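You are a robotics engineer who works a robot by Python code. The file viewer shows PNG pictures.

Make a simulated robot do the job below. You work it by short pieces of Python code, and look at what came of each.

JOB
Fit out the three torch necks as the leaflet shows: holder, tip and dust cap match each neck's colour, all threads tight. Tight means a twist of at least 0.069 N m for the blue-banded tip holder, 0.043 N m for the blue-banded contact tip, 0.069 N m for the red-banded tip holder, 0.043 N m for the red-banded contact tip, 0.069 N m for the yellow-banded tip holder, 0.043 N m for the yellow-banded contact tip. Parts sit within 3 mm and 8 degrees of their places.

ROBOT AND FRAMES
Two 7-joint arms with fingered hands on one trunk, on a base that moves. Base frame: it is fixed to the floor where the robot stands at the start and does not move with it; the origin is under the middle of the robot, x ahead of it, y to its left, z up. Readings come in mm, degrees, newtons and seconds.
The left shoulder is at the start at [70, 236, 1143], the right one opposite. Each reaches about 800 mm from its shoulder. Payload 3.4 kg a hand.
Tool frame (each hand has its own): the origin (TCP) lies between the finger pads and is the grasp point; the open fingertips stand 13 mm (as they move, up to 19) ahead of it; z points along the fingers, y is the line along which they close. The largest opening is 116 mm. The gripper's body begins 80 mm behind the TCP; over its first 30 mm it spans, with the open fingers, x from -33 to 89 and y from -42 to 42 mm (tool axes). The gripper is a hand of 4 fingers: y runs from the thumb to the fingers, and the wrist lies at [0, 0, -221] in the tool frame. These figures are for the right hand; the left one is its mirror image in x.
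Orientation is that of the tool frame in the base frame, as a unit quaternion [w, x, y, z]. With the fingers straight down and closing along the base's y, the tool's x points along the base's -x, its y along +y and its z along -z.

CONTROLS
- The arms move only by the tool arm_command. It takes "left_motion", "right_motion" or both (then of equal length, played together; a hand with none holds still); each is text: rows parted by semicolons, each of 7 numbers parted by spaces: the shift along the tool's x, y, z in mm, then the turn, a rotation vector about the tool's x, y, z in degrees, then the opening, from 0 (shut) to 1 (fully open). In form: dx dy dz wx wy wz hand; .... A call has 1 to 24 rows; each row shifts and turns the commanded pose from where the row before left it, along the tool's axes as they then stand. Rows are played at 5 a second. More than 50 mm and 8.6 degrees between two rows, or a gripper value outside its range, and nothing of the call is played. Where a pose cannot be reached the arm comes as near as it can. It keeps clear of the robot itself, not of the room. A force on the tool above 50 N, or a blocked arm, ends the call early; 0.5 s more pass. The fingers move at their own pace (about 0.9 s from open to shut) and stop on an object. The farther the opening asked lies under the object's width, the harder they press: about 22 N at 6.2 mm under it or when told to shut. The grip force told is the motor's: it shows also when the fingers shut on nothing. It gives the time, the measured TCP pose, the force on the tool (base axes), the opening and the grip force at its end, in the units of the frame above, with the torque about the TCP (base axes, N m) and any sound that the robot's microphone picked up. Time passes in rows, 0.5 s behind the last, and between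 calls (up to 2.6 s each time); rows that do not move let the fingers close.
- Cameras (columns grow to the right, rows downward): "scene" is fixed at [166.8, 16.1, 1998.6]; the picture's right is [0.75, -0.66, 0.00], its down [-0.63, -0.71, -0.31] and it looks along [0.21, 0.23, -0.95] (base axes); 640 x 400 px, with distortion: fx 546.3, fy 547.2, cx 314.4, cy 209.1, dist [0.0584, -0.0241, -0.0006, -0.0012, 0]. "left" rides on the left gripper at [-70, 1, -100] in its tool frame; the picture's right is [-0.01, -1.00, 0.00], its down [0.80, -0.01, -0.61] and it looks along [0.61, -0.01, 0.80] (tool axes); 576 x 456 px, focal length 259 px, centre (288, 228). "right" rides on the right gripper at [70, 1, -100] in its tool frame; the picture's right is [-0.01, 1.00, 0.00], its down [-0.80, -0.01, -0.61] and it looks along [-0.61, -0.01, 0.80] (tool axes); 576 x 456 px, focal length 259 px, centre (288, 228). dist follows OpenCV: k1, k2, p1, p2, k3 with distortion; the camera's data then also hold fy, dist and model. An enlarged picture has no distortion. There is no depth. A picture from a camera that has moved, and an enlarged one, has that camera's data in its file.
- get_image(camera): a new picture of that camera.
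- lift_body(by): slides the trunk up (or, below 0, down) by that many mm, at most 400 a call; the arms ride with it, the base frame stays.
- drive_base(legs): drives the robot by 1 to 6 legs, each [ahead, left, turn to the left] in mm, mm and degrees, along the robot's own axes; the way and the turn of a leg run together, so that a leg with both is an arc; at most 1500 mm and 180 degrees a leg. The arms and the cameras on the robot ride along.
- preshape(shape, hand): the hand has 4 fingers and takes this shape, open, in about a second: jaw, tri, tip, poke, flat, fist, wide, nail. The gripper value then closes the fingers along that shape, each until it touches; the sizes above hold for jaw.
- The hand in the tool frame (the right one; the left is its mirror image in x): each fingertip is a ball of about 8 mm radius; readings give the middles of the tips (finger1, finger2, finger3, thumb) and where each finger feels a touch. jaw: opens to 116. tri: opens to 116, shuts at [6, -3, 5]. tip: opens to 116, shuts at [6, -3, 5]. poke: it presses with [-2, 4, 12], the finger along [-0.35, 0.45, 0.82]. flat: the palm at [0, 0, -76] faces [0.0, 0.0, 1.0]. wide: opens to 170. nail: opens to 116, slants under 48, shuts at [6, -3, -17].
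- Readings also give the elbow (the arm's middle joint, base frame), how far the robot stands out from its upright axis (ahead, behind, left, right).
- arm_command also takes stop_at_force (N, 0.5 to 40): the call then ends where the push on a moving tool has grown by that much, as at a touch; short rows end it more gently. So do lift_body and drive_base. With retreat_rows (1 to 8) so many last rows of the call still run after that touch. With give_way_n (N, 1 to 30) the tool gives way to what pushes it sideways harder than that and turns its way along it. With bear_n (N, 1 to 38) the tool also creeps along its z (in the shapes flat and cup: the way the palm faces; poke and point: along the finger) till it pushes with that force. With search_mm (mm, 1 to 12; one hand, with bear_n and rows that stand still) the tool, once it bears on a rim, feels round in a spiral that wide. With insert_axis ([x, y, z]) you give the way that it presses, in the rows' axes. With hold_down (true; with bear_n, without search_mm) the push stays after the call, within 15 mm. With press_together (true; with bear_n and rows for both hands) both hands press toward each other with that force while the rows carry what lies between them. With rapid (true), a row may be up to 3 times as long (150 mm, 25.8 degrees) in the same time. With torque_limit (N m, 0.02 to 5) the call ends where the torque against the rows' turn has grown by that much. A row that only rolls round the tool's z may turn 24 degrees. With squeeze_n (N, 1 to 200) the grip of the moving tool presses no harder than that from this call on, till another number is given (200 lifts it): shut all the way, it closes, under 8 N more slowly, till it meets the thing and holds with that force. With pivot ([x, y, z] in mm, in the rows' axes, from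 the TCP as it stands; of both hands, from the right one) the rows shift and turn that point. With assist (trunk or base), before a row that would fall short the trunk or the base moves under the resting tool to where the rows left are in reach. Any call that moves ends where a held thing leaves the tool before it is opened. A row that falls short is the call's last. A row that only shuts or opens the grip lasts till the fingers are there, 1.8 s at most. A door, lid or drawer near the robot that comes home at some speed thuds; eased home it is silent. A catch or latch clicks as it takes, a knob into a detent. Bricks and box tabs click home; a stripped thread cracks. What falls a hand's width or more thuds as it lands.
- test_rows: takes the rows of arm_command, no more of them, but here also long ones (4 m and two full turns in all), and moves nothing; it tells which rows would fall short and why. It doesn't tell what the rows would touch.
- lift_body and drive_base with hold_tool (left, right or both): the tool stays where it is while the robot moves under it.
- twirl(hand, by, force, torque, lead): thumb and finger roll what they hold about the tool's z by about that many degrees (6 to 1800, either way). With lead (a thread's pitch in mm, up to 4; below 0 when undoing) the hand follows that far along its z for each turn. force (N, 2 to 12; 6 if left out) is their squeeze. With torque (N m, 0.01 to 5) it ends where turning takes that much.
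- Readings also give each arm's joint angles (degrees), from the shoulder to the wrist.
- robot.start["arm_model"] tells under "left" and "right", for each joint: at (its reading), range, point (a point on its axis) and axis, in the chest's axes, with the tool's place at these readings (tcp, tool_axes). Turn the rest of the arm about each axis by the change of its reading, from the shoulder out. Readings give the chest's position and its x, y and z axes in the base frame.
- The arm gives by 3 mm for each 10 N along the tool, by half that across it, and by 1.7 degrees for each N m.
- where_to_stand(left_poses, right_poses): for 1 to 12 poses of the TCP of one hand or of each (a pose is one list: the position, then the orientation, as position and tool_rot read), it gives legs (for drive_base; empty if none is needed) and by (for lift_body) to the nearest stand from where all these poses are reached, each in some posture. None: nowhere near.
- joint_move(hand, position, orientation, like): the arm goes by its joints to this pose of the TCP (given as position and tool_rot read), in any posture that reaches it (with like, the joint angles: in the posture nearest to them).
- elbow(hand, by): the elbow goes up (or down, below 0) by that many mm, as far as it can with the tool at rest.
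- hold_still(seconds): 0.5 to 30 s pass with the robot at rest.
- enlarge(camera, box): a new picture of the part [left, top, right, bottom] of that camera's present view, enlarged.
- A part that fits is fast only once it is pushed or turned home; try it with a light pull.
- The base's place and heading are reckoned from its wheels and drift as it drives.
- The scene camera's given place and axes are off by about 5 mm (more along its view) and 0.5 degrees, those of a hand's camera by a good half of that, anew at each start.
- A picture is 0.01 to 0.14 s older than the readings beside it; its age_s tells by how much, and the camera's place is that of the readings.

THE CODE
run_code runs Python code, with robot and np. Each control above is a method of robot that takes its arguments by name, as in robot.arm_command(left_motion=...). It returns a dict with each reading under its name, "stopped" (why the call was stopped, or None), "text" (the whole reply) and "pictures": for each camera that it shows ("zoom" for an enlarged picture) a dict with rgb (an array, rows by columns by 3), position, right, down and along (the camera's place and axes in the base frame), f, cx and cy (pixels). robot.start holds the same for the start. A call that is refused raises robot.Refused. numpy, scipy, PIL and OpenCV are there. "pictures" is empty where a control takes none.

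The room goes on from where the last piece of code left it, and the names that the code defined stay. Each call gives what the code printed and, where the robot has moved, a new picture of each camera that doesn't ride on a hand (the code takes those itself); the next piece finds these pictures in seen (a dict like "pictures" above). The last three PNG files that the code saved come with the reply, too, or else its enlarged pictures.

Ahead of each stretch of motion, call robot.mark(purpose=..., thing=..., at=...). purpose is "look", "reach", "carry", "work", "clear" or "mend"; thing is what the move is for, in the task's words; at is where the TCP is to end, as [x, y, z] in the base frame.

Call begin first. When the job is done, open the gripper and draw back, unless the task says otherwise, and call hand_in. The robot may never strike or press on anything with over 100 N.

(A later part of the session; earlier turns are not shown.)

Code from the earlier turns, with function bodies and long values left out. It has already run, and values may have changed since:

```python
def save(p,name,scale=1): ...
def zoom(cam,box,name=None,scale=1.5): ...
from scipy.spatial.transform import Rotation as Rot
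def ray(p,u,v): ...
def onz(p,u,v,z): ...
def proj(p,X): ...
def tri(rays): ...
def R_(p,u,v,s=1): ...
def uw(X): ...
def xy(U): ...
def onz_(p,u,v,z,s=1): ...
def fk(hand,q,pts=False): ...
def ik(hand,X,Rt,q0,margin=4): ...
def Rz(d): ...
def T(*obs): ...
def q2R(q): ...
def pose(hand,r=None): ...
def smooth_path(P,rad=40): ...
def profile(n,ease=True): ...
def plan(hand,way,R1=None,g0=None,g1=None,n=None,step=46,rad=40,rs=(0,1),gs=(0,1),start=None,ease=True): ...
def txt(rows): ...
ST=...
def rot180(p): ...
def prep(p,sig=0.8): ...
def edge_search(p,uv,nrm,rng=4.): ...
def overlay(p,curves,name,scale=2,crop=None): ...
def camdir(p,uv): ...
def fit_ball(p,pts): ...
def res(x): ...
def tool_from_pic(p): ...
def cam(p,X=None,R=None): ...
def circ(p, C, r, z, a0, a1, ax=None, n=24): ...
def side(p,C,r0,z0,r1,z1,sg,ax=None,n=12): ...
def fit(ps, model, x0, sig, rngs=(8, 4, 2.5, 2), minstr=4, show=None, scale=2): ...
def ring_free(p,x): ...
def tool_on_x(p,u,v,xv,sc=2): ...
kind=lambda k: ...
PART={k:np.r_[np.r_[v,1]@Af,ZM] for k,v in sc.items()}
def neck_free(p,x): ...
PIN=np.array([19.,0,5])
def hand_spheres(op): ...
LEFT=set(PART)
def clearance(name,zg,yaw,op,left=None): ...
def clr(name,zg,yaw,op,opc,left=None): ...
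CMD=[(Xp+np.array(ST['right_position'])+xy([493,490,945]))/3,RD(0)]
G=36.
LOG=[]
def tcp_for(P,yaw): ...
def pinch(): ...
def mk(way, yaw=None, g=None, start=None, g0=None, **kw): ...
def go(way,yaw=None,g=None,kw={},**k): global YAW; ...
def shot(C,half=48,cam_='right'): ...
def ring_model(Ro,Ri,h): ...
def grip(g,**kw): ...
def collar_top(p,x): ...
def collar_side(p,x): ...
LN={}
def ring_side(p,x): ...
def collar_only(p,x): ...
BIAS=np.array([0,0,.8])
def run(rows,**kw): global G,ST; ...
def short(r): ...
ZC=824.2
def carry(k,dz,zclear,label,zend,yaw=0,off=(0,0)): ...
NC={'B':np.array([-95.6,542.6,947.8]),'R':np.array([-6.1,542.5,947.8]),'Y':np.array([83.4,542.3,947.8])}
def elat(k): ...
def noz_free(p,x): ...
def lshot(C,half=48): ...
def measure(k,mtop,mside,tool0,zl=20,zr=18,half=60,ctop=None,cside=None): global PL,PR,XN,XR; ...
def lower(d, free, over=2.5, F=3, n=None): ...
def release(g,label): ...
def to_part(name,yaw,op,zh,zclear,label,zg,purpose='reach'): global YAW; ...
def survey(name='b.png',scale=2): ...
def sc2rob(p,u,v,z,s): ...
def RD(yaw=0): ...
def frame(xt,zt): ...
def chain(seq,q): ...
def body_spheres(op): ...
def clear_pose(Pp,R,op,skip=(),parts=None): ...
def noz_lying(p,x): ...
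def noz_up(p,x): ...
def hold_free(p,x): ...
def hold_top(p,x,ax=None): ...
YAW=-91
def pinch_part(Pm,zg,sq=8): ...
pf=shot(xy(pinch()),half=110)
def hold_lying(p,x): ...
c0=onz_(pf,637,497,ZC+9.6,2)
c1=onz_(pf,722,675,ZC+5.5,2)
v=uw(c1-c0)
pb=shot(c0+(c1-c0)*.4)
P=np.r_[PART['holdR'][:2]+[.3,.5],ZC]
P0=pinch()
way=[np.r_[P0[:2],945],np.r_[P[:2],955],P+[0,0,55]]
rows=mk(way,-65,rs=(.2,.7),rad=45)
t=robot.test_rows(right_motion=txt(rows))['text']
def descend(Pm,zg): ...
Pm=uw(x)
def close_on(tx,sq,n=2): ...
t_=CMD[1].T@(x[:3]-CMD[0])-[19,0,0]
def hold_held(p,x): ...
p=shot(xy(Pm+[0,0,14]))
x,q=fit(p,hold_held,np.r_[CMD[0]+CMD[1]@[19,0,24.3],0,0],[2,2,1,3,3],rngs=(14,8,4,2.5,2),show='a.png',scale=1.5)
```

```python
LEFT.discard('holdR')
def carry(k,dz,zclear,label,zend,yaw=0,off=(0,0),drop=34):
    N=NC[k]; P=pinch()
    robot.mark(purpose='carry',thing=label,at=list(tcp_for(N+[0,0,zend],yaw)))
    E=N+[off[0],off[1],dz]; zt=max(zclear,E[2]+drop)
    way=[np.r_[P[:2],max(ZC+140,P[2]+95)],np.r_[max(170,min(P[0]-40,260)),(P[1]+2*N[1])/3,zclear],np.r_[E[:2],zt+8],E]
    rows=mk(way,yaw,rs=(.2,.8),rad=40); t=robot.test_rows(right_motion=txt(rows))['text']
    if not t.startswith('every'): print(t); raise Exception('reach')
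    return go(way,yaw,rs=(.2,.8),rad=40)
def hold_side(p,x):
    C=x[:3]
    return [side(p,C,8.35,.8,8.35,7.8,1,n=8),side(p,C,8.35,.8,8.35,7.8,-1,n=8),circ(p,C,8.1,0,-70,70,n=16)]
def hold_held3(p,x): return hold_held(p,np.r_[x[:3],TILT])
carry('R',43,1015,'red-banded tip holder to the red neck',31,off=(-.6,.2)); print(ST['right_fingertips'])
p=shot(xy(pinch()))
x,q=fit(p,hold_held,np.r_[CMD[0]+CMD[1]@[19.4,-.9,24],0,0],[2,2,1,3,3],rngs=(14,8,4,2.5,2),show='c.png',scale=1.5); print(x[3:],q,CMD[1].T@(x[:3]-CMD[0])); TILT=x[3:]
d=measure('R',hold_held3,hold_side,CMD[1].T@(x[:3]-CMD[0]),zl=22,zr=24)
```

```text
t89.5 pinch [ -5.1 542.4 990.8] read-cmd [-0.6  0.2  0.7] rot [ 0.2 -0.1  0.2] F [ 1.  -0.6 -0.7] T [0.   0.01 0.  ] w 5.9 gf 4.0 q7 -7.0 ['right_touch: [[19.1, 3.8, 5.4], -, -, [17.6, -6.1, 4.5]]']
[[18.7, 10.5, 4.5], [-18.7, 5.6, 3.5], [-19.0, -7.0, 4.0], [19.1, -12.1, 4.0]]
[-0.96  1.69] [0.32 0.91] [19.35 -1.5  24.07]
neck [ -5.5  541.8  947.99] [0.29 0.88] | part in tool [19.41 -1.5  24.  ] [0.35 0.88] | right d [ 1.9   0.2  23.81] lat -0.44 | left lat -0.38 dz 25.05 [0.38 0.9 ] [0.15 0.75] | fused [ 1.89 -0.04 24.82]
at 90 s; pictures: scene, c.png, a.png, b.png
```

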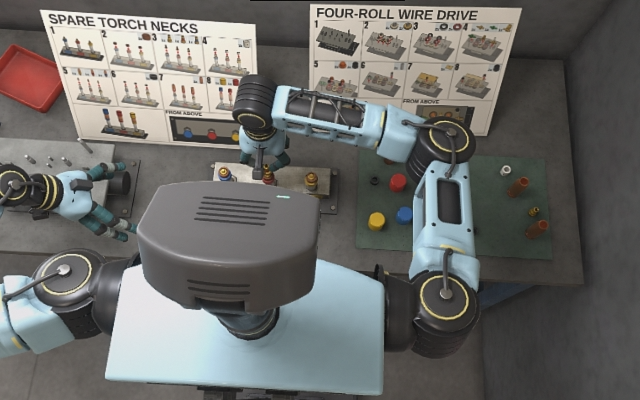

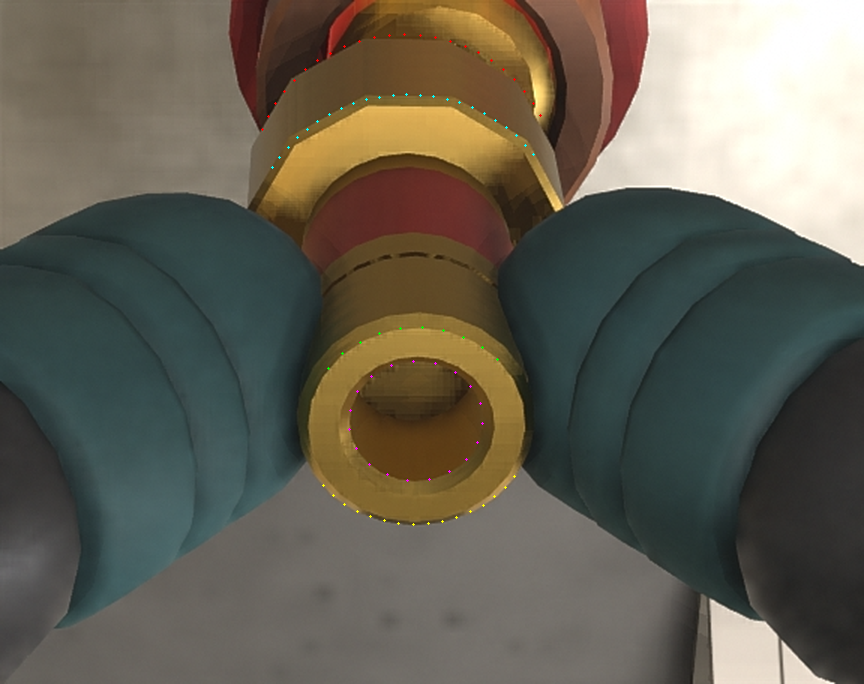

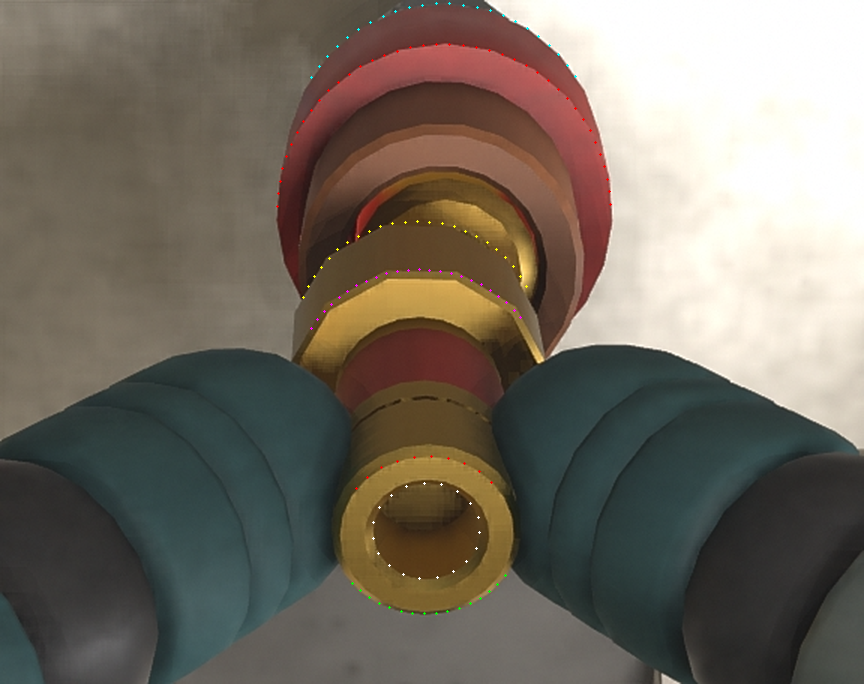

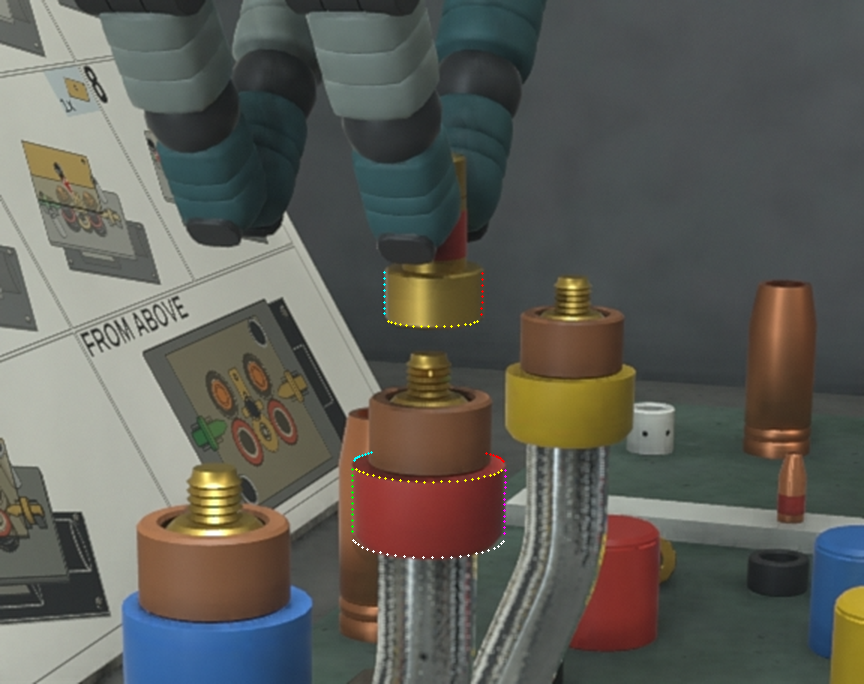

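```python
P=pinch()-[d[0]-.1,d[1],0]
rows=mk([P+[0,0,-2],P+[0,0,-13]],n=6,ease=False,rad=.5)
r=run(rows,stop_at_force=2.0)
def held_pose(model,t0,tilt0=(0,0),name='c.png'):
    global TILT
    p=shot(xy(pinch()))
    x,q=fit(p,model,np.r_[CMD[0]+CMD[1]@np.array(t0,float),tilt0],[2,2,1,3,3],rngs=(14,8,4,2.5,2),show=name,scale=1.5); TILT=x[3:]; t=CMD[1].T@(x[:3]-CMD[0]); print('held',t,'tilt',x[3:],q); return t
t_=held_pose(hold_held,[19.4,-1.3,24],TILT)
d=measure('R',hold_held3,hold_side,t_,zl=22,zr=20)
```

```text
planned end [ -6.89 542.44 977.8 ]
t91.4 pinch [ -6.89 542.44 980.69] read-cmd [-0.3 -0.3  0.8] rot [ 0.2 -0.1  0.2] F [-0.1 -0.2 -0.2] T [ 0.03  0.04 -0.02] w 6.4 gf 4.1 q7 -7.2 ['right_touch: [[18.6, 3.8, 3.7], -, -, [17.7, -6.5, 4.3]]', "stopped in row 6 (right hand): the force on the tool changed by as much as was asked; the commanded pose now lies on the row's line, as far along as the tool got"]
held [18.93 -1.2  23.89] tilt [-0.59 -0.01] [0.6  0.93]
neck [ -5.66 541.53 947.41] [0.41 0.81] | part in tool [18.91 -1.2  23.95] [0.56 0.96] | right d [-0.02  1.   14.33] lat 0.95 | left lat 0.47 dz 13.38 [0.37 0.91] [0.96 0.84] | fused [ 0.01  1.03 13.68]
at 91 s; pictures: scene, c.png, a.png, b.png
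```

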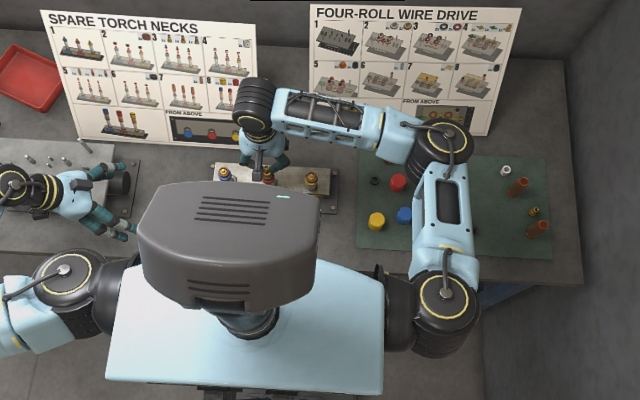

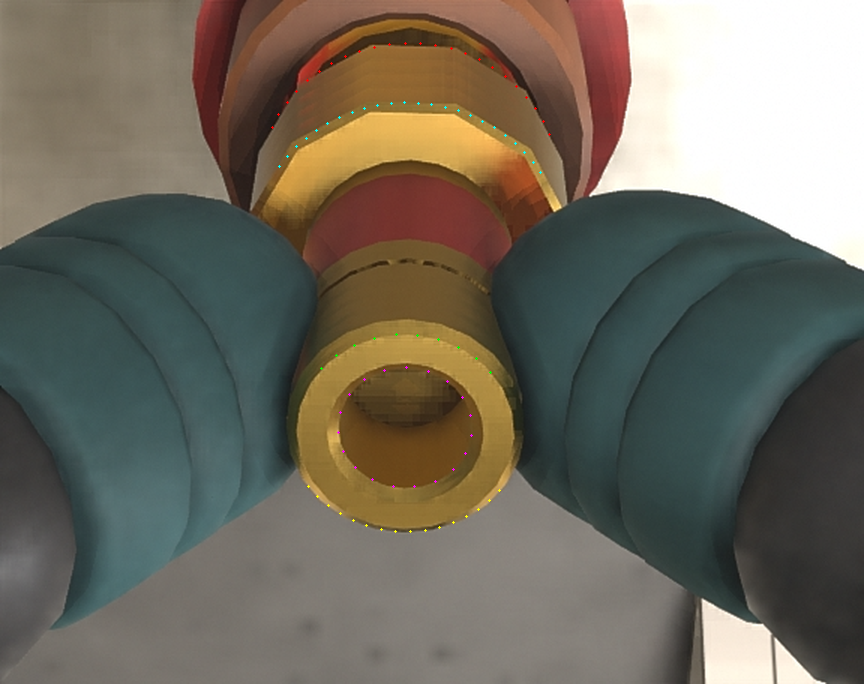

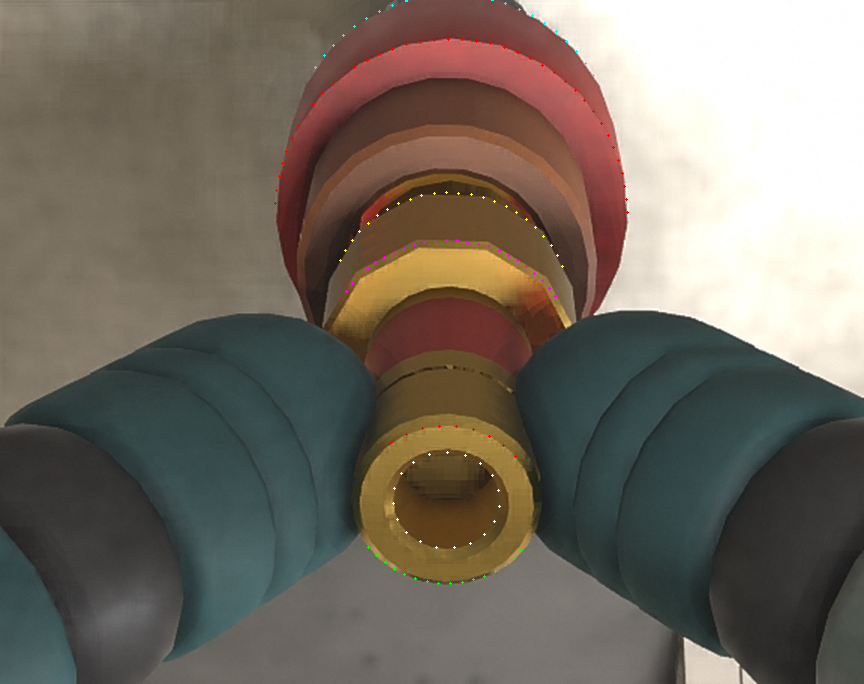

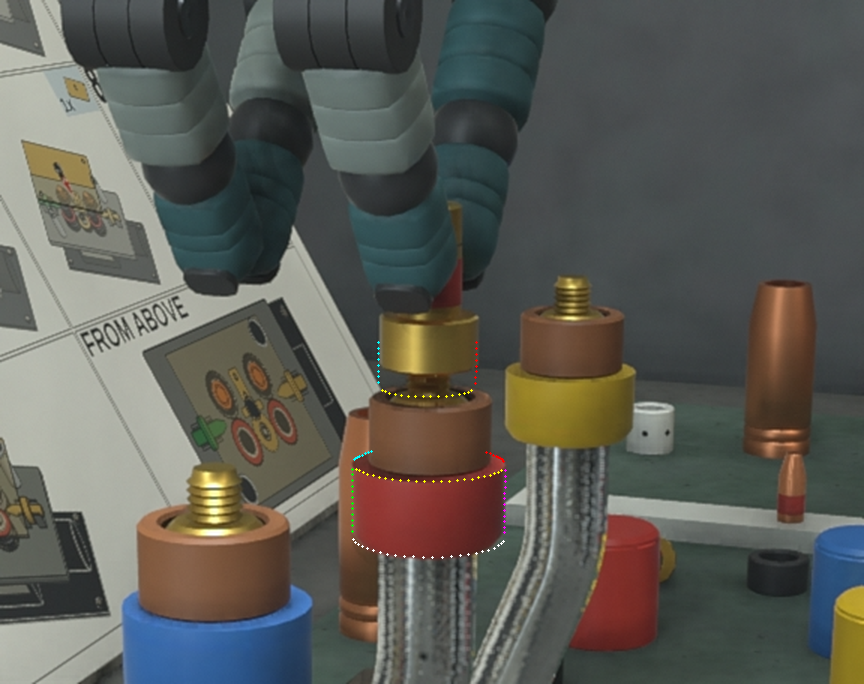

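```python
def left_dz(k,mside,dz0,zl=22,name='b.png',lat0=0):
    pl=lshot(LN[k][:3]+[0,0,zl])
    xl,ql=fit(pl,collar_side,LN[k],[1,1,1.5,.01,.01],rngs=(12,8,6,4,2.5,2))
    xs,qs=fit(pl,mside,xl[:3]+[0,0,dz0]+elat(k)*lat0,[.5,.5,2],rngs=(5,4,2.5,2)); dl=xs-xl[:3]
    print('left: lat %.2f dz %.2f'%(elat(k)@dl,dl[2]),ql,qs)
    if name: overlay(pl,[proj(pl,c_) for c_ in mside(pl,xs)+collar_side(pl,xl)],name,1.5)
    return dl[2]
h0=left_dz('R',hold_side,16.5)
def turn(angles,piv,g=0,dz=0.,**kw):
    global ST,G,YAW
    piv=np.array([piv[0],piv[1],5.]); rows=[np.r_[0,0,dz*a/360,0,0,a,g/116] for a in angles]
    R0=CMD[1].copy(); Pv=CMD[0]+R0@piv; z0=pose('right')[0][2]
    r=robot.arm_command(right_motion=txt(rows),pivot=list(map(float,piv)),**kw); ST=r; LOG.append(r); G=g
    Xr,Rr=pose('right',r); tot=sum(angles)
    if r['stopped']:
        a=np.degrees(Rot.from_matrix(R0.T@Rr).as_rotvec()[2]); ks=a+360*np.arange(-2,3); tot=ks[(ks*np.sign(tot)>-8)][np.argmin(np.abs(ks[(ks*np.sign(tot)>-8)]))]
    YAW=YAW-tot; CMD[1]=RD(YAW); CMD[0]=Pv-CMD[1]@piv-[0,0,dz*tot/360]
    if 'bear_n' in kw: CMD[0][2]=Xr[2]-BIAS[2]
    F=np.array(r['right_force']); Tq=np.array(r['right_ft_torque']); tz=Tq[2]-np.cross(CMD[1]@piv/1000,F)[2]
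    short(r); print('   turned %.0f yaw %.0f  Tz about axis %.3f'%(tot,YAW,tz),[l for l in r['text'].split('\n') if 'right joints allow' in l]); return r
robot.mark(purpose='work',thing='screw the red-banded tip holder on',at=list(tcp_for(pinch(),-160)))
r=turn([10]+[17.5]*8+[10],(19.0,-1.2),bear_n=2,squeeze_n=6,torque_limit=.08)
h1=left_dz('R',hold_side,16.0)
save(shot(xy(pinch())),'a.png',1.5)
```

```text
left: lat 0.28 dz 17.43 [0.38 0.91] [0.25 0.94]
Traceback (most recent call last):
  File "code56", line 23, in <module>
    r=turn([10]+[17.5]*8+[10],(19.0,-1.2),bear_n=2,squeeze_n=6,torque_limit=.08)
  File "code56", line 14, in turn
    r=robot.arm_command(right_motion=txt(rows),pivot=list(map(float,piv)),**kw); ST=r; LOG.append(r); G=g
Refused: row 1 steps farther than a row can; nothing moved
at 91 s; pictures: scene, b.png
```

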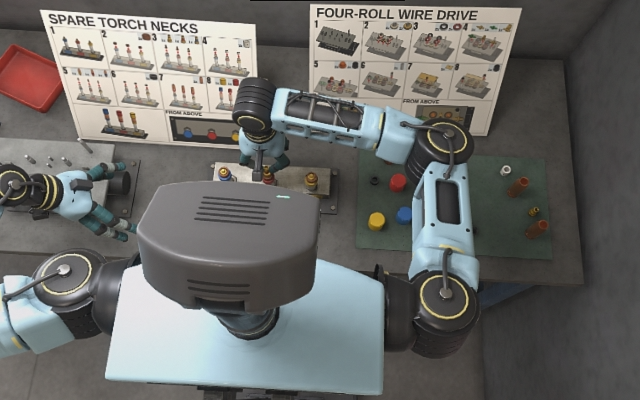

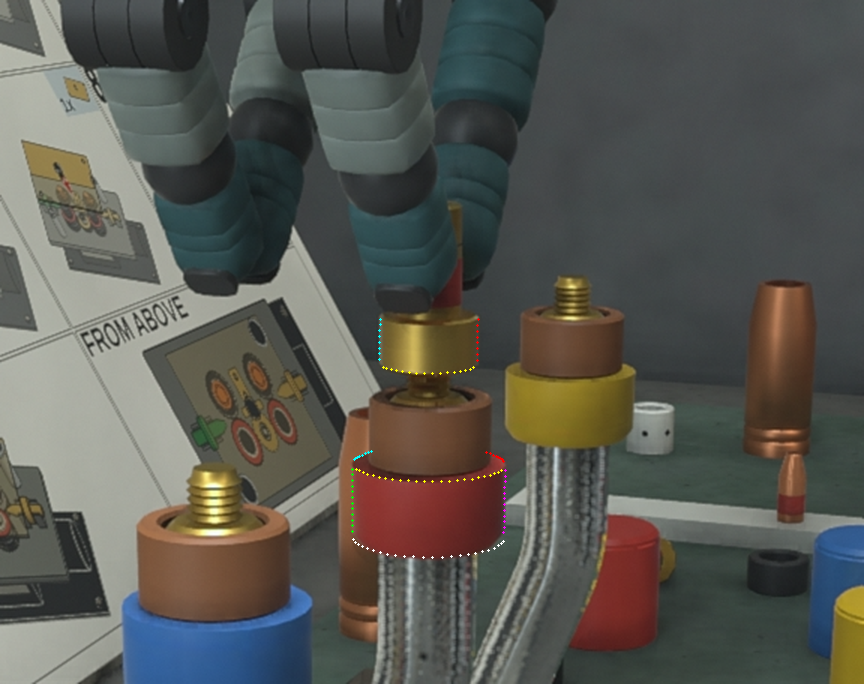

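```python
r=turn([5]+[8.5]*18+[4],(19.0,-1.2),bear_n=2,squeeze_n=6,torque_limit=.08)
print(r['right_fingertips'])
h1=left_dz('R',hold_side,16.5)
save(shot(xy(pinch())),'a.png',1.5)
```

```text
t96.0 pinch [ -4.55 542.81 981.3 ] read-cmd [-0.8  0.3  0.8] rot [ 0.2 -0.1 -0.3] F [-0.4  3.5  2.7] T [ 0.01  0.01 -0.01] w 5.1 gf 6.2 q7 153.3 ['right_touch: [[17.7, 4.3, 4.6], -, -, [19.5, -7.4, 5.2]]']
   turned 162 yaw -162  Tz about axis 0.007 ["right joints allow a turn about the tool's z of: [20.0, -330.0]"]
[[18.7, 10.5, 4.5], [-18.7, 5.6, 3.5], [-19.0, -7.0, 4.0], [19.0, -13.3, 4.8]]
left: lat 0.08 dz 16.87 [0.4  0.81] [0.09 0.78]
at 96 s; pictures: scene, b.png, a.png
```

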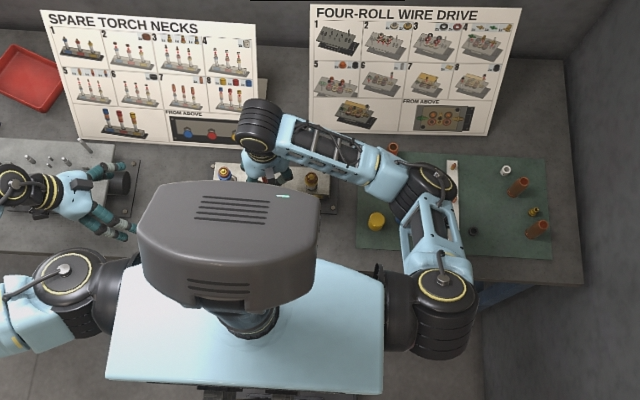

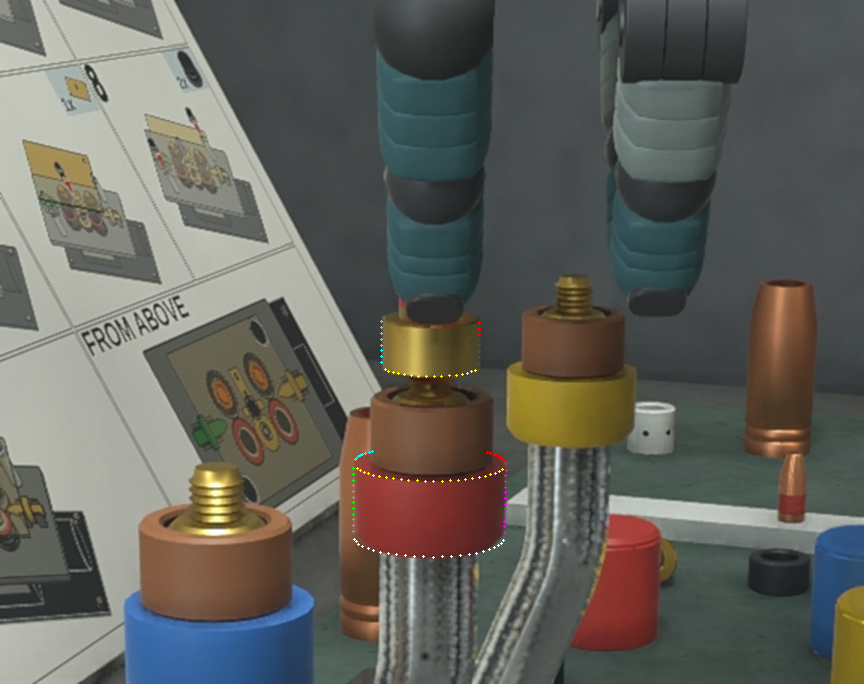

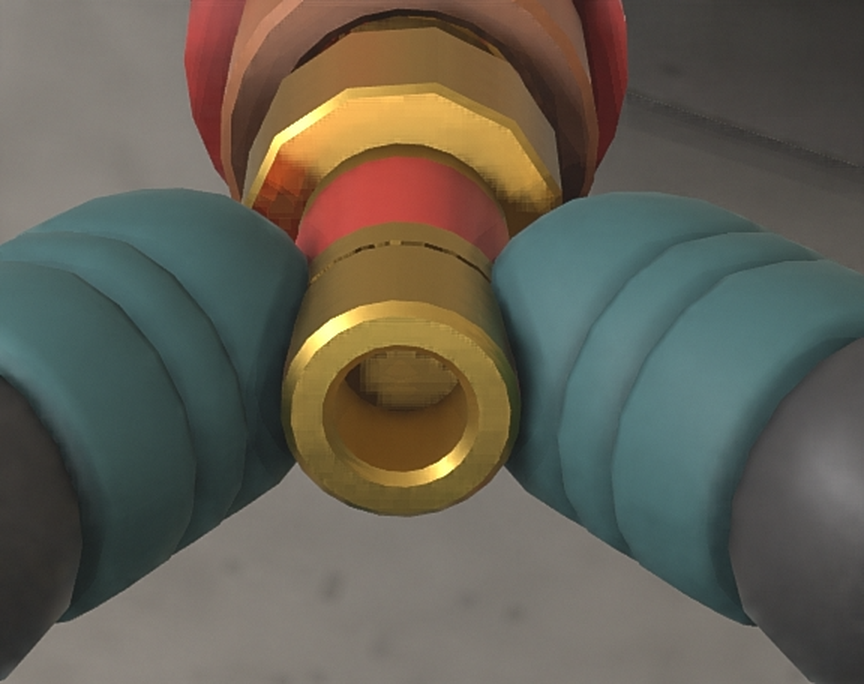

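```python
r=robot.twirl(hand='right',by=120,force=6,torque=.085,lead=1.25); ST=r; LOG.append(r)
print('\n'.join(l for l in r['text'].split('\n') if not l.startswith('left')))
X,R=pose('right'); print('pinch',uw(X+R@PIN),'yaw',np.degrees(Rot.from_matrix(R@RD(0).T).as_rotvec()))
h1=left_dz('R',hold_side,16.4)
save(robot.get_image(camera='right')['pictures']['right'],'a.png',1.5)
```

```text
t: 105.9
right_position: [372.1, 370.7, 987.1]
right_tool_rot: [0.0, -0.024, 1.0, -0.001]
right_force: [0.1, 0.1, -0.9]
right_mean force: [0.23, 0.35, 0.0]
right_ft_torque: [-0.02, 0.03, 0.0]
right_grip_width: 0.1
right_gripper_force: 6.1
right_shape: tip
right_fingertips: [[19.2, 4.3, 5.9], [-19.0, 5.0, 5.4], [-19.8, -7.2, 4.5], [19.7, -7.2, 4.8]]
right_joint angles: [65.2, 12.5, -78.1, 104.7, 67.7, -101.5, 39.2]
right_elbow: [551.0, 127.7, 1160.8]
trunk travel left (down, up): [-774.0, 166.0]
robot x, y, heading: [134.7, 92.6, 44.7]
stands out: [415.0, 263.0, 551.0, 321.0]
chest position: [136.5, 95.7, 1267.8]
chest axes: [[0.7105, 0.7037, -0.0016], [-0.7037, 0.7105, -0.0015], [0.0001, 0.0022, 1.0]]
fingers rolled: 0.0
strokes: 0
stopped: the grip shut on nothing
pinch [-11.78 511.17 982.1 ] yaw [ -0.11  -0.04 -42.25]
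left: lat 0.45 dz 16.93 [0.41 0.83] [0.25 0.81]
at 106 s; pictures: scene, b.png, a.png
```

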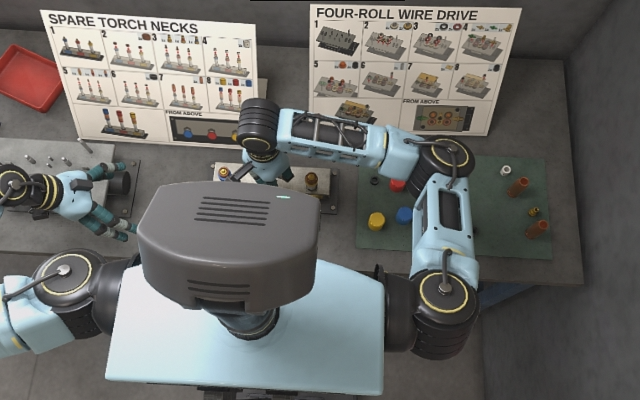

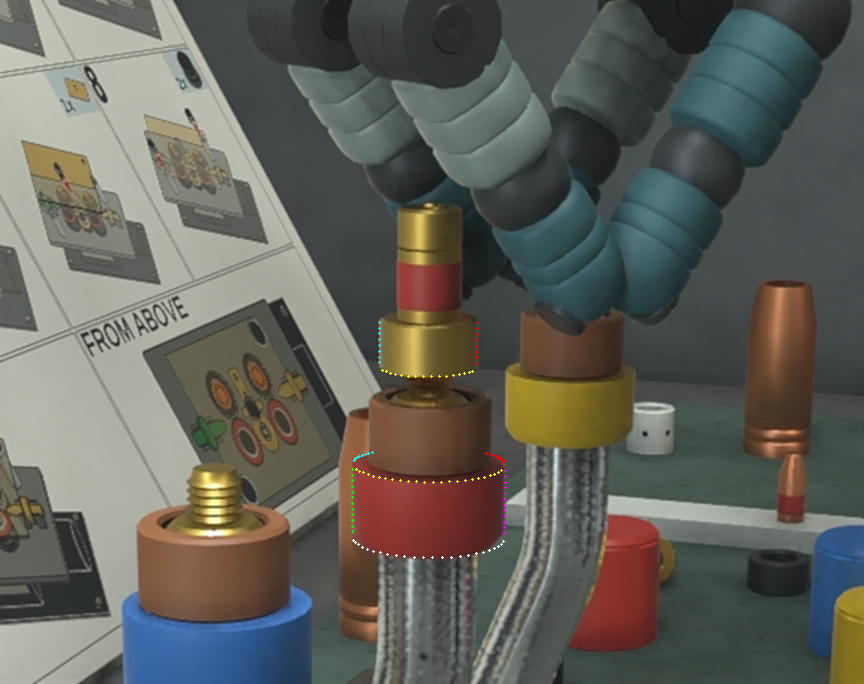

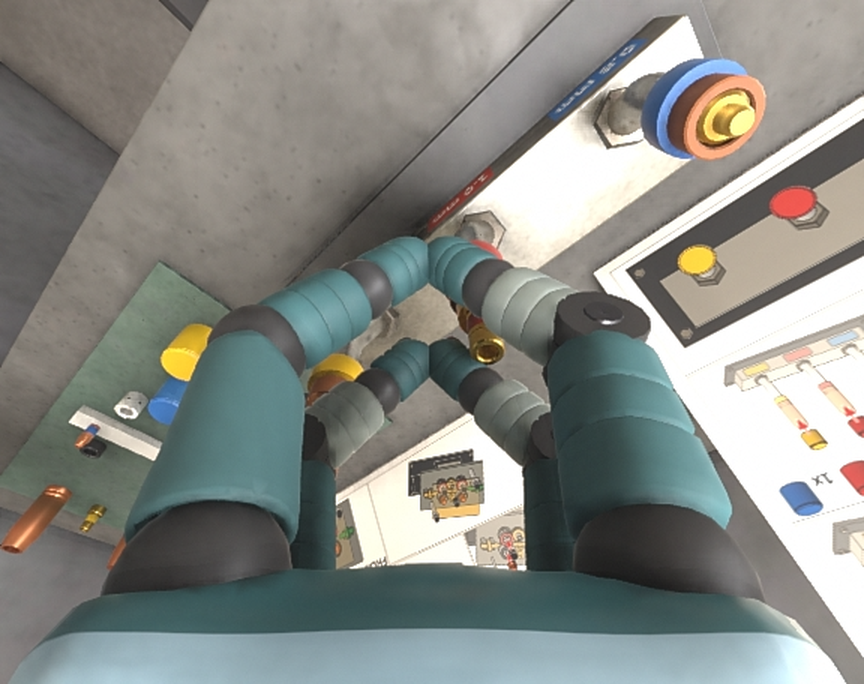

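```python
print(uw(CMD[0]),uw(pose('right')[0]))
YAW=-42.; CMD[1]=RD(YAW); G=0
p=shot(xy(NC['R']+[0,0,40]))
def hold_cap(p,x): return [circ(p,x[:3],5.5,27.3,110,250,n=16),circ(p,x[:3],3.1,27.3,0,360,n=20),circ(p,x[:3],5.0,27.8,-50,50,n=10)]
x,q=fit(p,hold_cap,xy([-5.6,542,947.8+16.5]),[2,2,.7],rngs=(25,14,8,4,2.5,2),show='a.png',scale=1.5); print(uw(x),q,CMD[1].T@(x-CMD[0]))
```

```text
[  1.33 524.74 986.3 ] [  0.99 525.24 987.1 ]
[ -6.82 541.73 963.79] [0.54 0.8 ] [-7.18 17.43 22.51]
at 106 s; pictures: a.png
```

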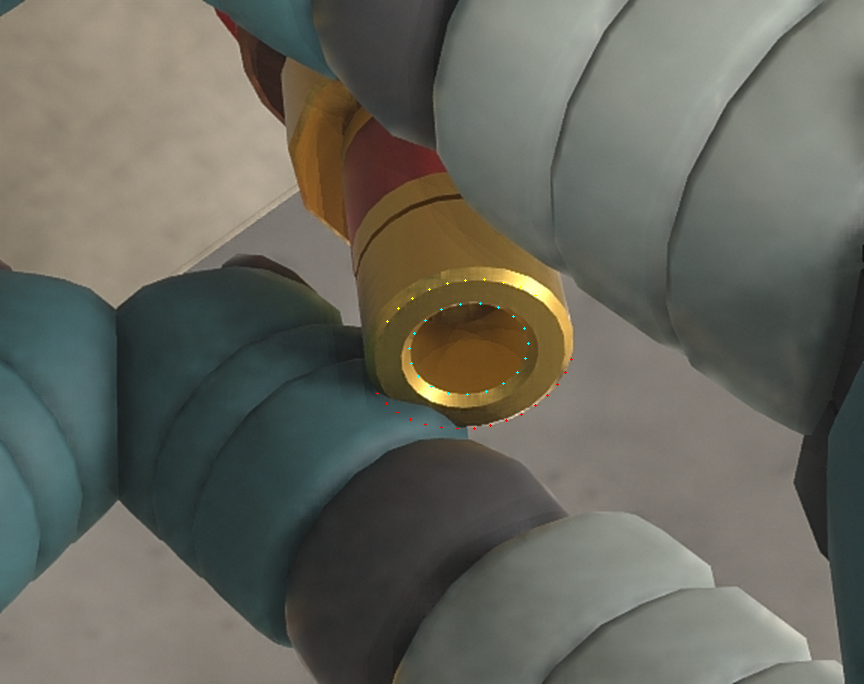

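```python
AX={'R':np.array([-5.6,542.0])}
robot.mark(purpose='mend',thing='regrip the red-banded tip holder',at=list(tcp_for(np.r_[AX['R'],982],150)))
P0=pinch(); xh=uw(CMD[1][:,0])
rows=mk([P0-xh*6,P0-xh*6+[0,0,26]],n=4,rad=3)
run(rows)
P0=pinch(); T_=np.r_[AX['R'],P0[2]]
def spin_rows(P0,P1,y0,y1,g,n):
    s=profile(n); rows=[]; Xp,Rp=tcp_for(P0,y0),RD(y0)
    for t in s[1:]:
        y=y0+(y1-y0)*t; X=tcp_for(P0+(P1-P0)*min(1,t*1.5),y); R=RD(y)
        rows.append(np.r_[Rp.T@(X-Xp),np.degrees(Rot.from_matrix(Rp.T@R).as_rotvec()),g/116]); Xp,Rp=X,R
    return rows
rows=spin_rows(P0,T_,YAW,150,22,13)
print(robot.test_rows(right_motion=txt(rows))['text'][:100])
r=run(rows,rapid=True); YAW=150
p=shot(xy(NC['R']+[0,0,30]))
x,q=fit(p,hold_top,xy([-5.6,542,947.8+16.5]),[2,2,.7],rngs=(20,14,8,4,2.5,2),show='a.png',scale=1.5); print(uw(x),q,CMD[1].T@(x-CMD[0]))
h1=left_dz('R',hold_side,16.9)
```

```text
t107.1 pinch [  -7.37  515.08 1007.3 ] read-cmd [-0.9  0.9  0.9] rot [-0.1 -0.1 -0.3] F [-0.6  0.6 -0.6] T [ 0.01 -0.03  0.02] w 0.1 gf 6.2 q7 39.9 []
every row is in reach
right fingertips at the last pose, as now bent (base frame): [[381.0, 383.0, 1
t110.3 pinch [  -5.6  542.  1007.3] read-cmd [0.1 1.8 0.3] rot [-0.4 -0.1 -0.2] F [ 0.6 -0.8  0.7] T [ 0.    0.   -0.02] w 22.0 gf 0.0 q7 -148.8 []
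[ -6.42 543.33 964.29] [0.52 0.97] [19.74 -1.38 48.01]
left: lat 0.41 dz 16.95 [0.39 0.83] [0.31 0.75]
at 110 s; pictures: scene, a.png, b.png
```

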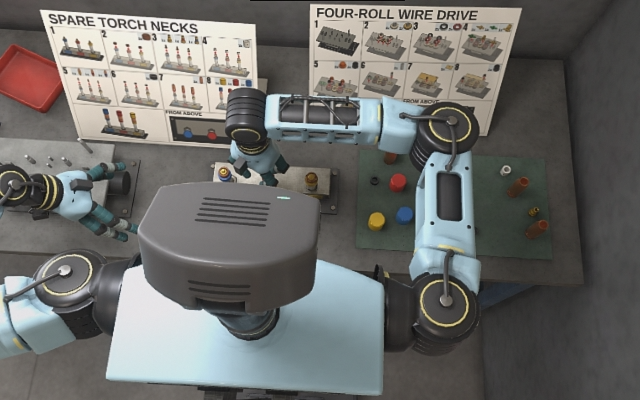

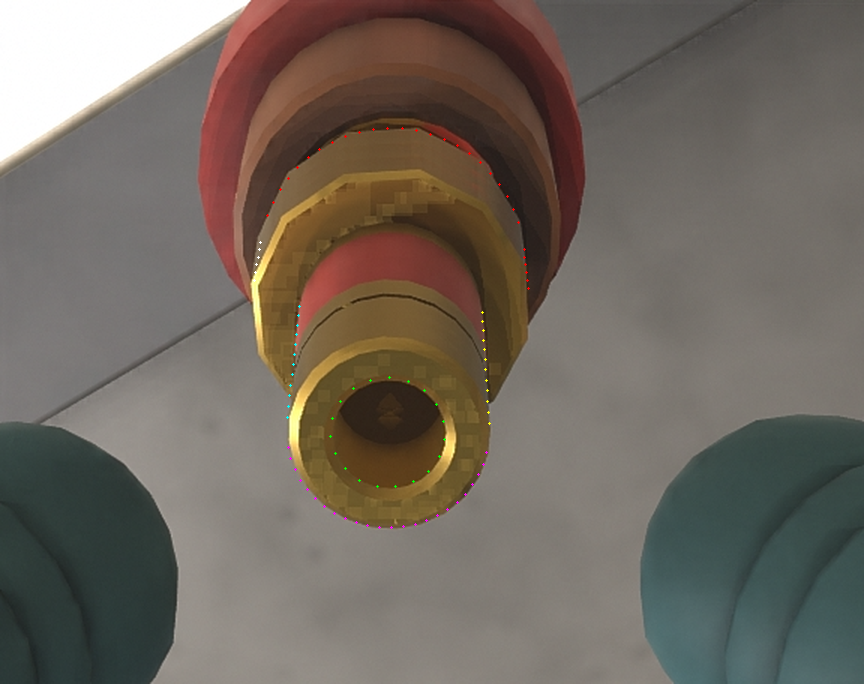

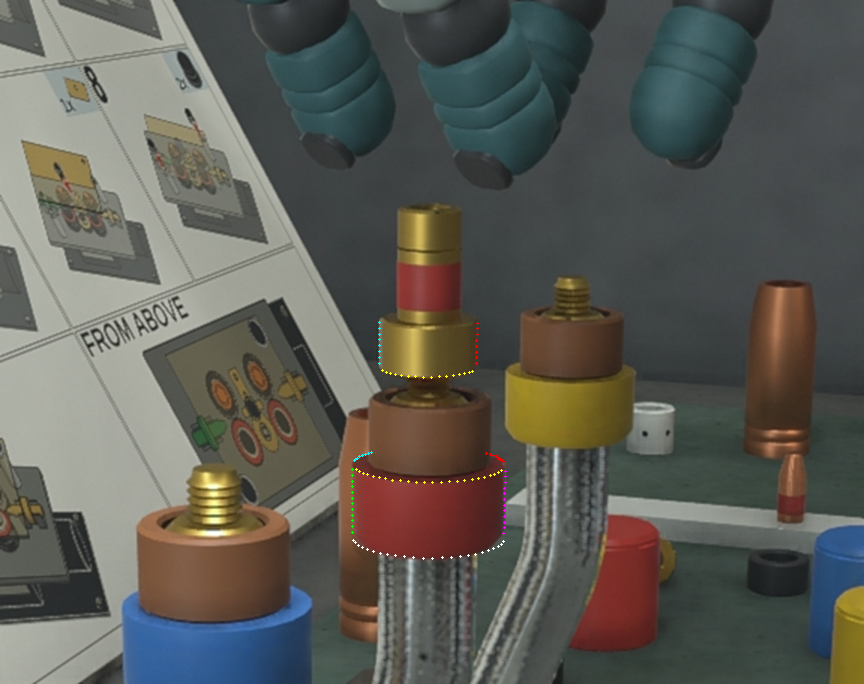

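```python
A_R=uw(x)[:2]-uw(CMD[1][:,0])[:2]*1.0; AX['R']=A_R
def on_axis(A,z,yaw): return np.r_[A+uw(RD(yaw)[:,0])[:2]*1.0,z]
robot.mark(purpose='work',thing='screw the red-banded tip holder on',at=list(tcp_for(on_axis(A_R,982,-170),-170)))
go([on_axis(A_R,983.5,165)],165,n=4)
r=run([np.r_[np.zeros(6),G/116],np.zeros(7),np.zeros(7)],squeeze_n=6); print(r['right_fingertips'])
t_=held_pose(hold_held,[19,0,24],name='a.png')
def stroke(total,piv,n=24,g=0,lead=0,**kw):
    return turn(list(np.diff(profile(n))*total),piv,g=g,dz=lead,rapid=True,**kw)
r=stroke(335,(18.0,t_[1]),lead=1.25,torque_limit=.12); print(r['right_fingertips'])
h1=left_dz('R',hold_side,15.8)
t_=held_pose(hold_held,[19,0,24],name='c.png')
```

```text
t111.5 pinch [ -6.66 543.43 983.5 ] read-cmd [ 0.3  0.8 -0.2] rot [-0.1  0.1 -0.5] F [0.3 0.  0.3] T [ 0.    0.   -0.03] w 22.0 gf 0.1 q7 -163.8 []
t113.0 pinch [ -6.66 543.43 983.5 ] read-cmd [ 0.5  0.9 -0.6] rot [-0.1  0.2 -0.5] F [ 0.5 -0.8  0.6] T [ 0.   -0.01  0.01] w 4.5 gf 5.7 q7 -163.7 ['right_mean force: [-0.13, -0.29, 0.12]', 'right_touch: [[18.3, 5.8, 4.9], -, -, [19.4, -4.6, 5.4]]']
[[19.4, 11.0, 5.1], [-19.1, 6.2, 4.5], [-18.7, -6.5, 4.4], [18.7, -11.0, 4.0]]
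held [18.83  0.01 24.91] tilt [-0.82 -0.06] [0.38 0.93]
t118.3 pinch [ -7.1  543.44 982.34] read-cmd [ 0.7  1.8 -0.1] rot [ 0.2 -0.1 -0.4] F [0.8 1.4 1.7] T [0.06 0.01 0.02] w 4.5 gf 6.3 q7 166.4 ['right_touch: [[19.4, 5.2, 5.1], -, -, [19.1, -5.5, 4.3]]']
   turned 335 yaw -170  Tz about axis 0.039 ["right joints allow a turn about the tool's z of: [10.0, -340.0]"]
[[19.4, 11.0, 5.1], [-19.1, 6.2, 4.5], [-19.0, -6.2, 2.8], [18.1, -11.2, 3.8]]
left: lat 0.43 dz 15.92 [0.36 0.84] [0.27 0.78]
held [18.72 -0.08 24.8 ] tilt [-0.55  0.09] [0.45 0.89]
at 118 s; pictures: scene, a.png, b.png, c.png
```

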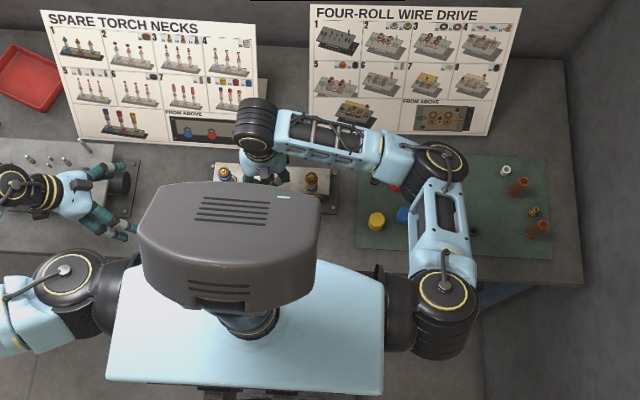

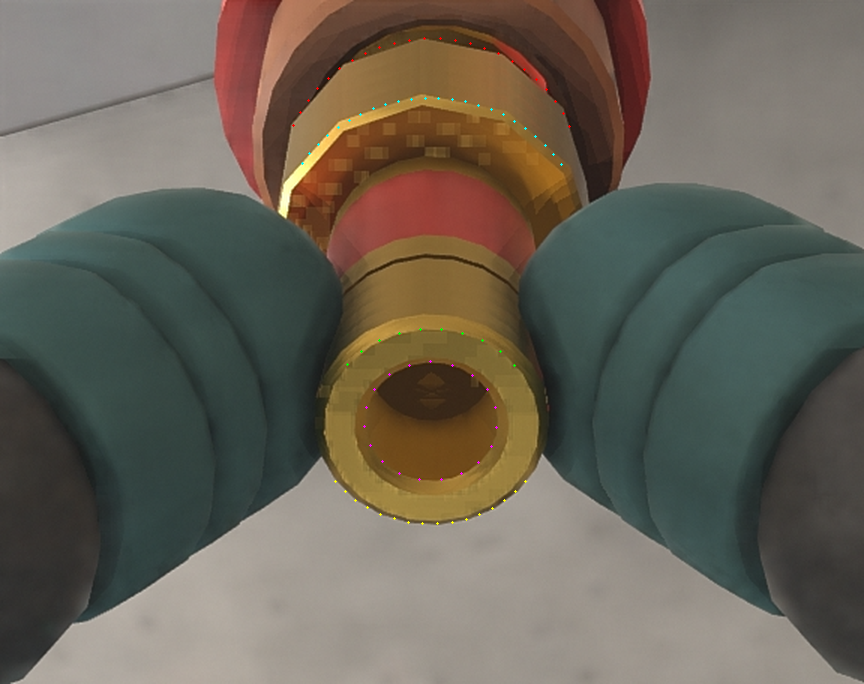

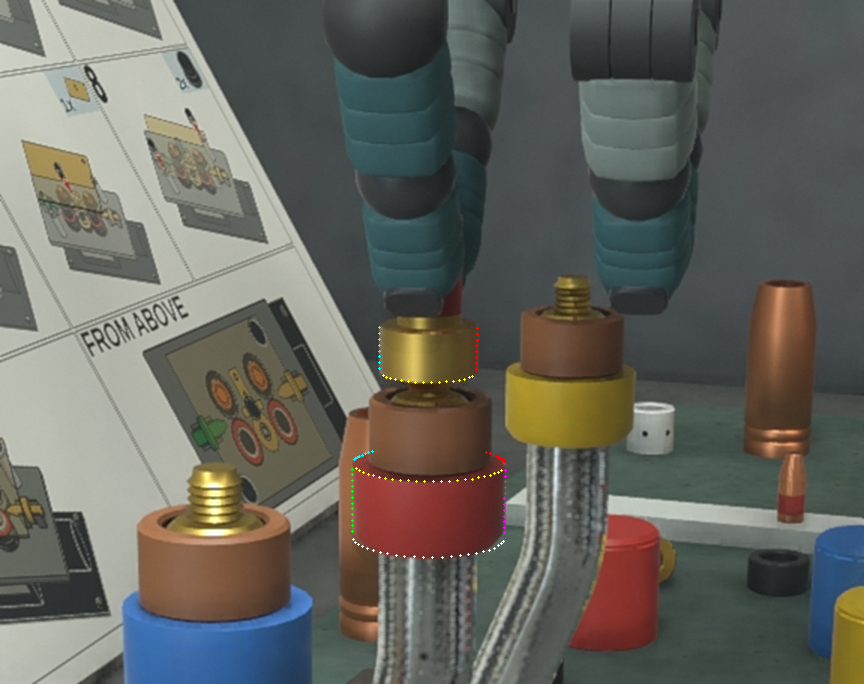

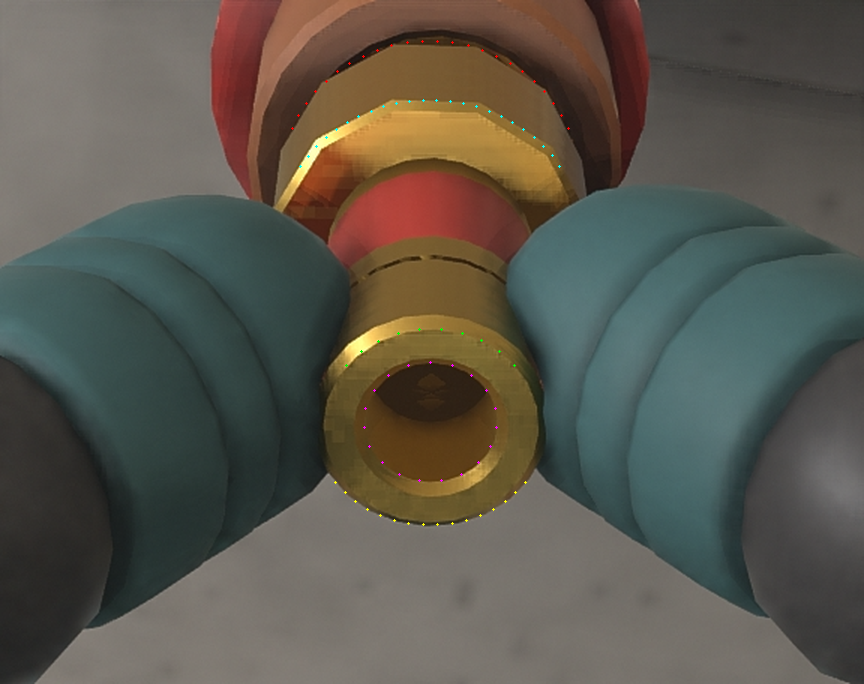

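```python
def rewind(total,piv,op=21,n=17,sq=6):
    global ST,G,YAW
    piv=np.array([piv[0],piv[1],5.]); g=op/116
    rows=[np.r_[np.zeros(6),g]]+[np.r_[0,0,0,0,0,-a,g] for a in np.diff(profile(n))*total]+[np.r_[np.zeros(6),g],np.zeros(7),np.zeros(7),np.zeros(7)]
    Pv=CMD[0]+CMD[1]@piv
    r=robot.arm_command(right_motion=txt(rows),pivot=list(map(float,piv)),rapid=True,squeeze_n=sq); ST=r; LOG.append(r); G=0
    assert not r['stopped'],r['stopped']
    YAW+=total; CMD[1]=RD(YAW); CMD[0]=Pv-CMD[1]@piv; short(r); return r
for i in range(2):
    rewind(335,(18,0))
    t_=held_pose(hold_held,[19,0,24.5],name='a.png')
    assert abs(t_[0]-19)<1.5
    r=stroke(335,(18.0,0),lead=1.2,torque_limit=.12)
    h1=left_dz('R',hold_side,h1-1.1)
    t_=held_pose(hold_held,[19,0,24.5],name='c.png')
    if r['stopped']: break
```

```text
t124.4 pinch [ -6.66 543.42 982.34] read-cmd [-0.3  1.2 -2. ] rot [-0.3  0.  -0.6] F [ 0.2  0.4 -0.7] T [-0.02 -0.01 -0.01] w 4.5 gf 6.0 q7 -163.3 ['right_mean force: [0.34, -0.44, -0.12]', 'right_touch: [[19.1, 5.2, 5.4], -, -, [18.4, -4.9, 3.6]]']
held [18.75  0.59 23.97] tilt [-1.02  0.2 ] [0.36 0.94]
t129.8 pinch [ -7.1  543.44 981.22] read-cmd [ 0.8  0.9 -2.4] rot [-0.3 -0.  -0.6] F [-0.2 -1.1  1.7] T [ 0.03  0.01 -0.01] w 4.5 gf 5.4 q7 166.1 ['right_touch: [[18.3, 5.9, 4.7], -, -, [18.7, -5.4, 3.3]]']
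   turned 335 yaw -170  Tz about axis -0.017 ["right joints allow a turn about the tool's z of: [10.0, -340.0]"]
left: lat 0.49 dz 14.80 [0.36 0.84] [0.18 0.97]
held [18.67  0.37 23.66] tilt [-0.82  0.12] [0.45 0.87]
t135.6 pinch [ -6.66 543.42 981.22] read-cmd [ 0.8  1.2 -1.6] rot [-0.2 -0.1 -0.6] F [ 0.  -0.3  0.5] T [ 0.01 -0.02 -0.02] w 4.5 gf 6.1 q7 -163.2 ['right_mean force: [0.0, -0.2, 0.06]', 'right_touch: [[18.5, 5.6, 3.5], -, -, [19.5, -5.2, 3.3]]']
held [19.18 -0.04 23.53] tilt [-0.88  0.26] [0.4  0.88]
t140.9 pinch [ -7.1  543.44 980.1 ] read-cmd [ 1.8  1.5 -3.1] rot [-0.1  0.  -0.6] F [0.1 2.1 1.6] T [ 0.03  0.   -0.01] w 4.2 gf 5.8 q7 166.5 ['right_touch: [[18.9, 4.8, 4.3], -, -, [17.0, -5.2, 4.2]]']
   turned 335 yaw -170  Tz about axis -0.001 ["right joints allow a turn about the tool's z of: [10.0, -340.0]"]
left: lat 0.45 dz 13.78 [0.37 0.83] [0.24 0.78]
held [17.46 -0.53 24.56] tilt [3.66 2.72] [1.15 0.52]
at 141 s; pictures: scene, a.png, b.png, c.png
```

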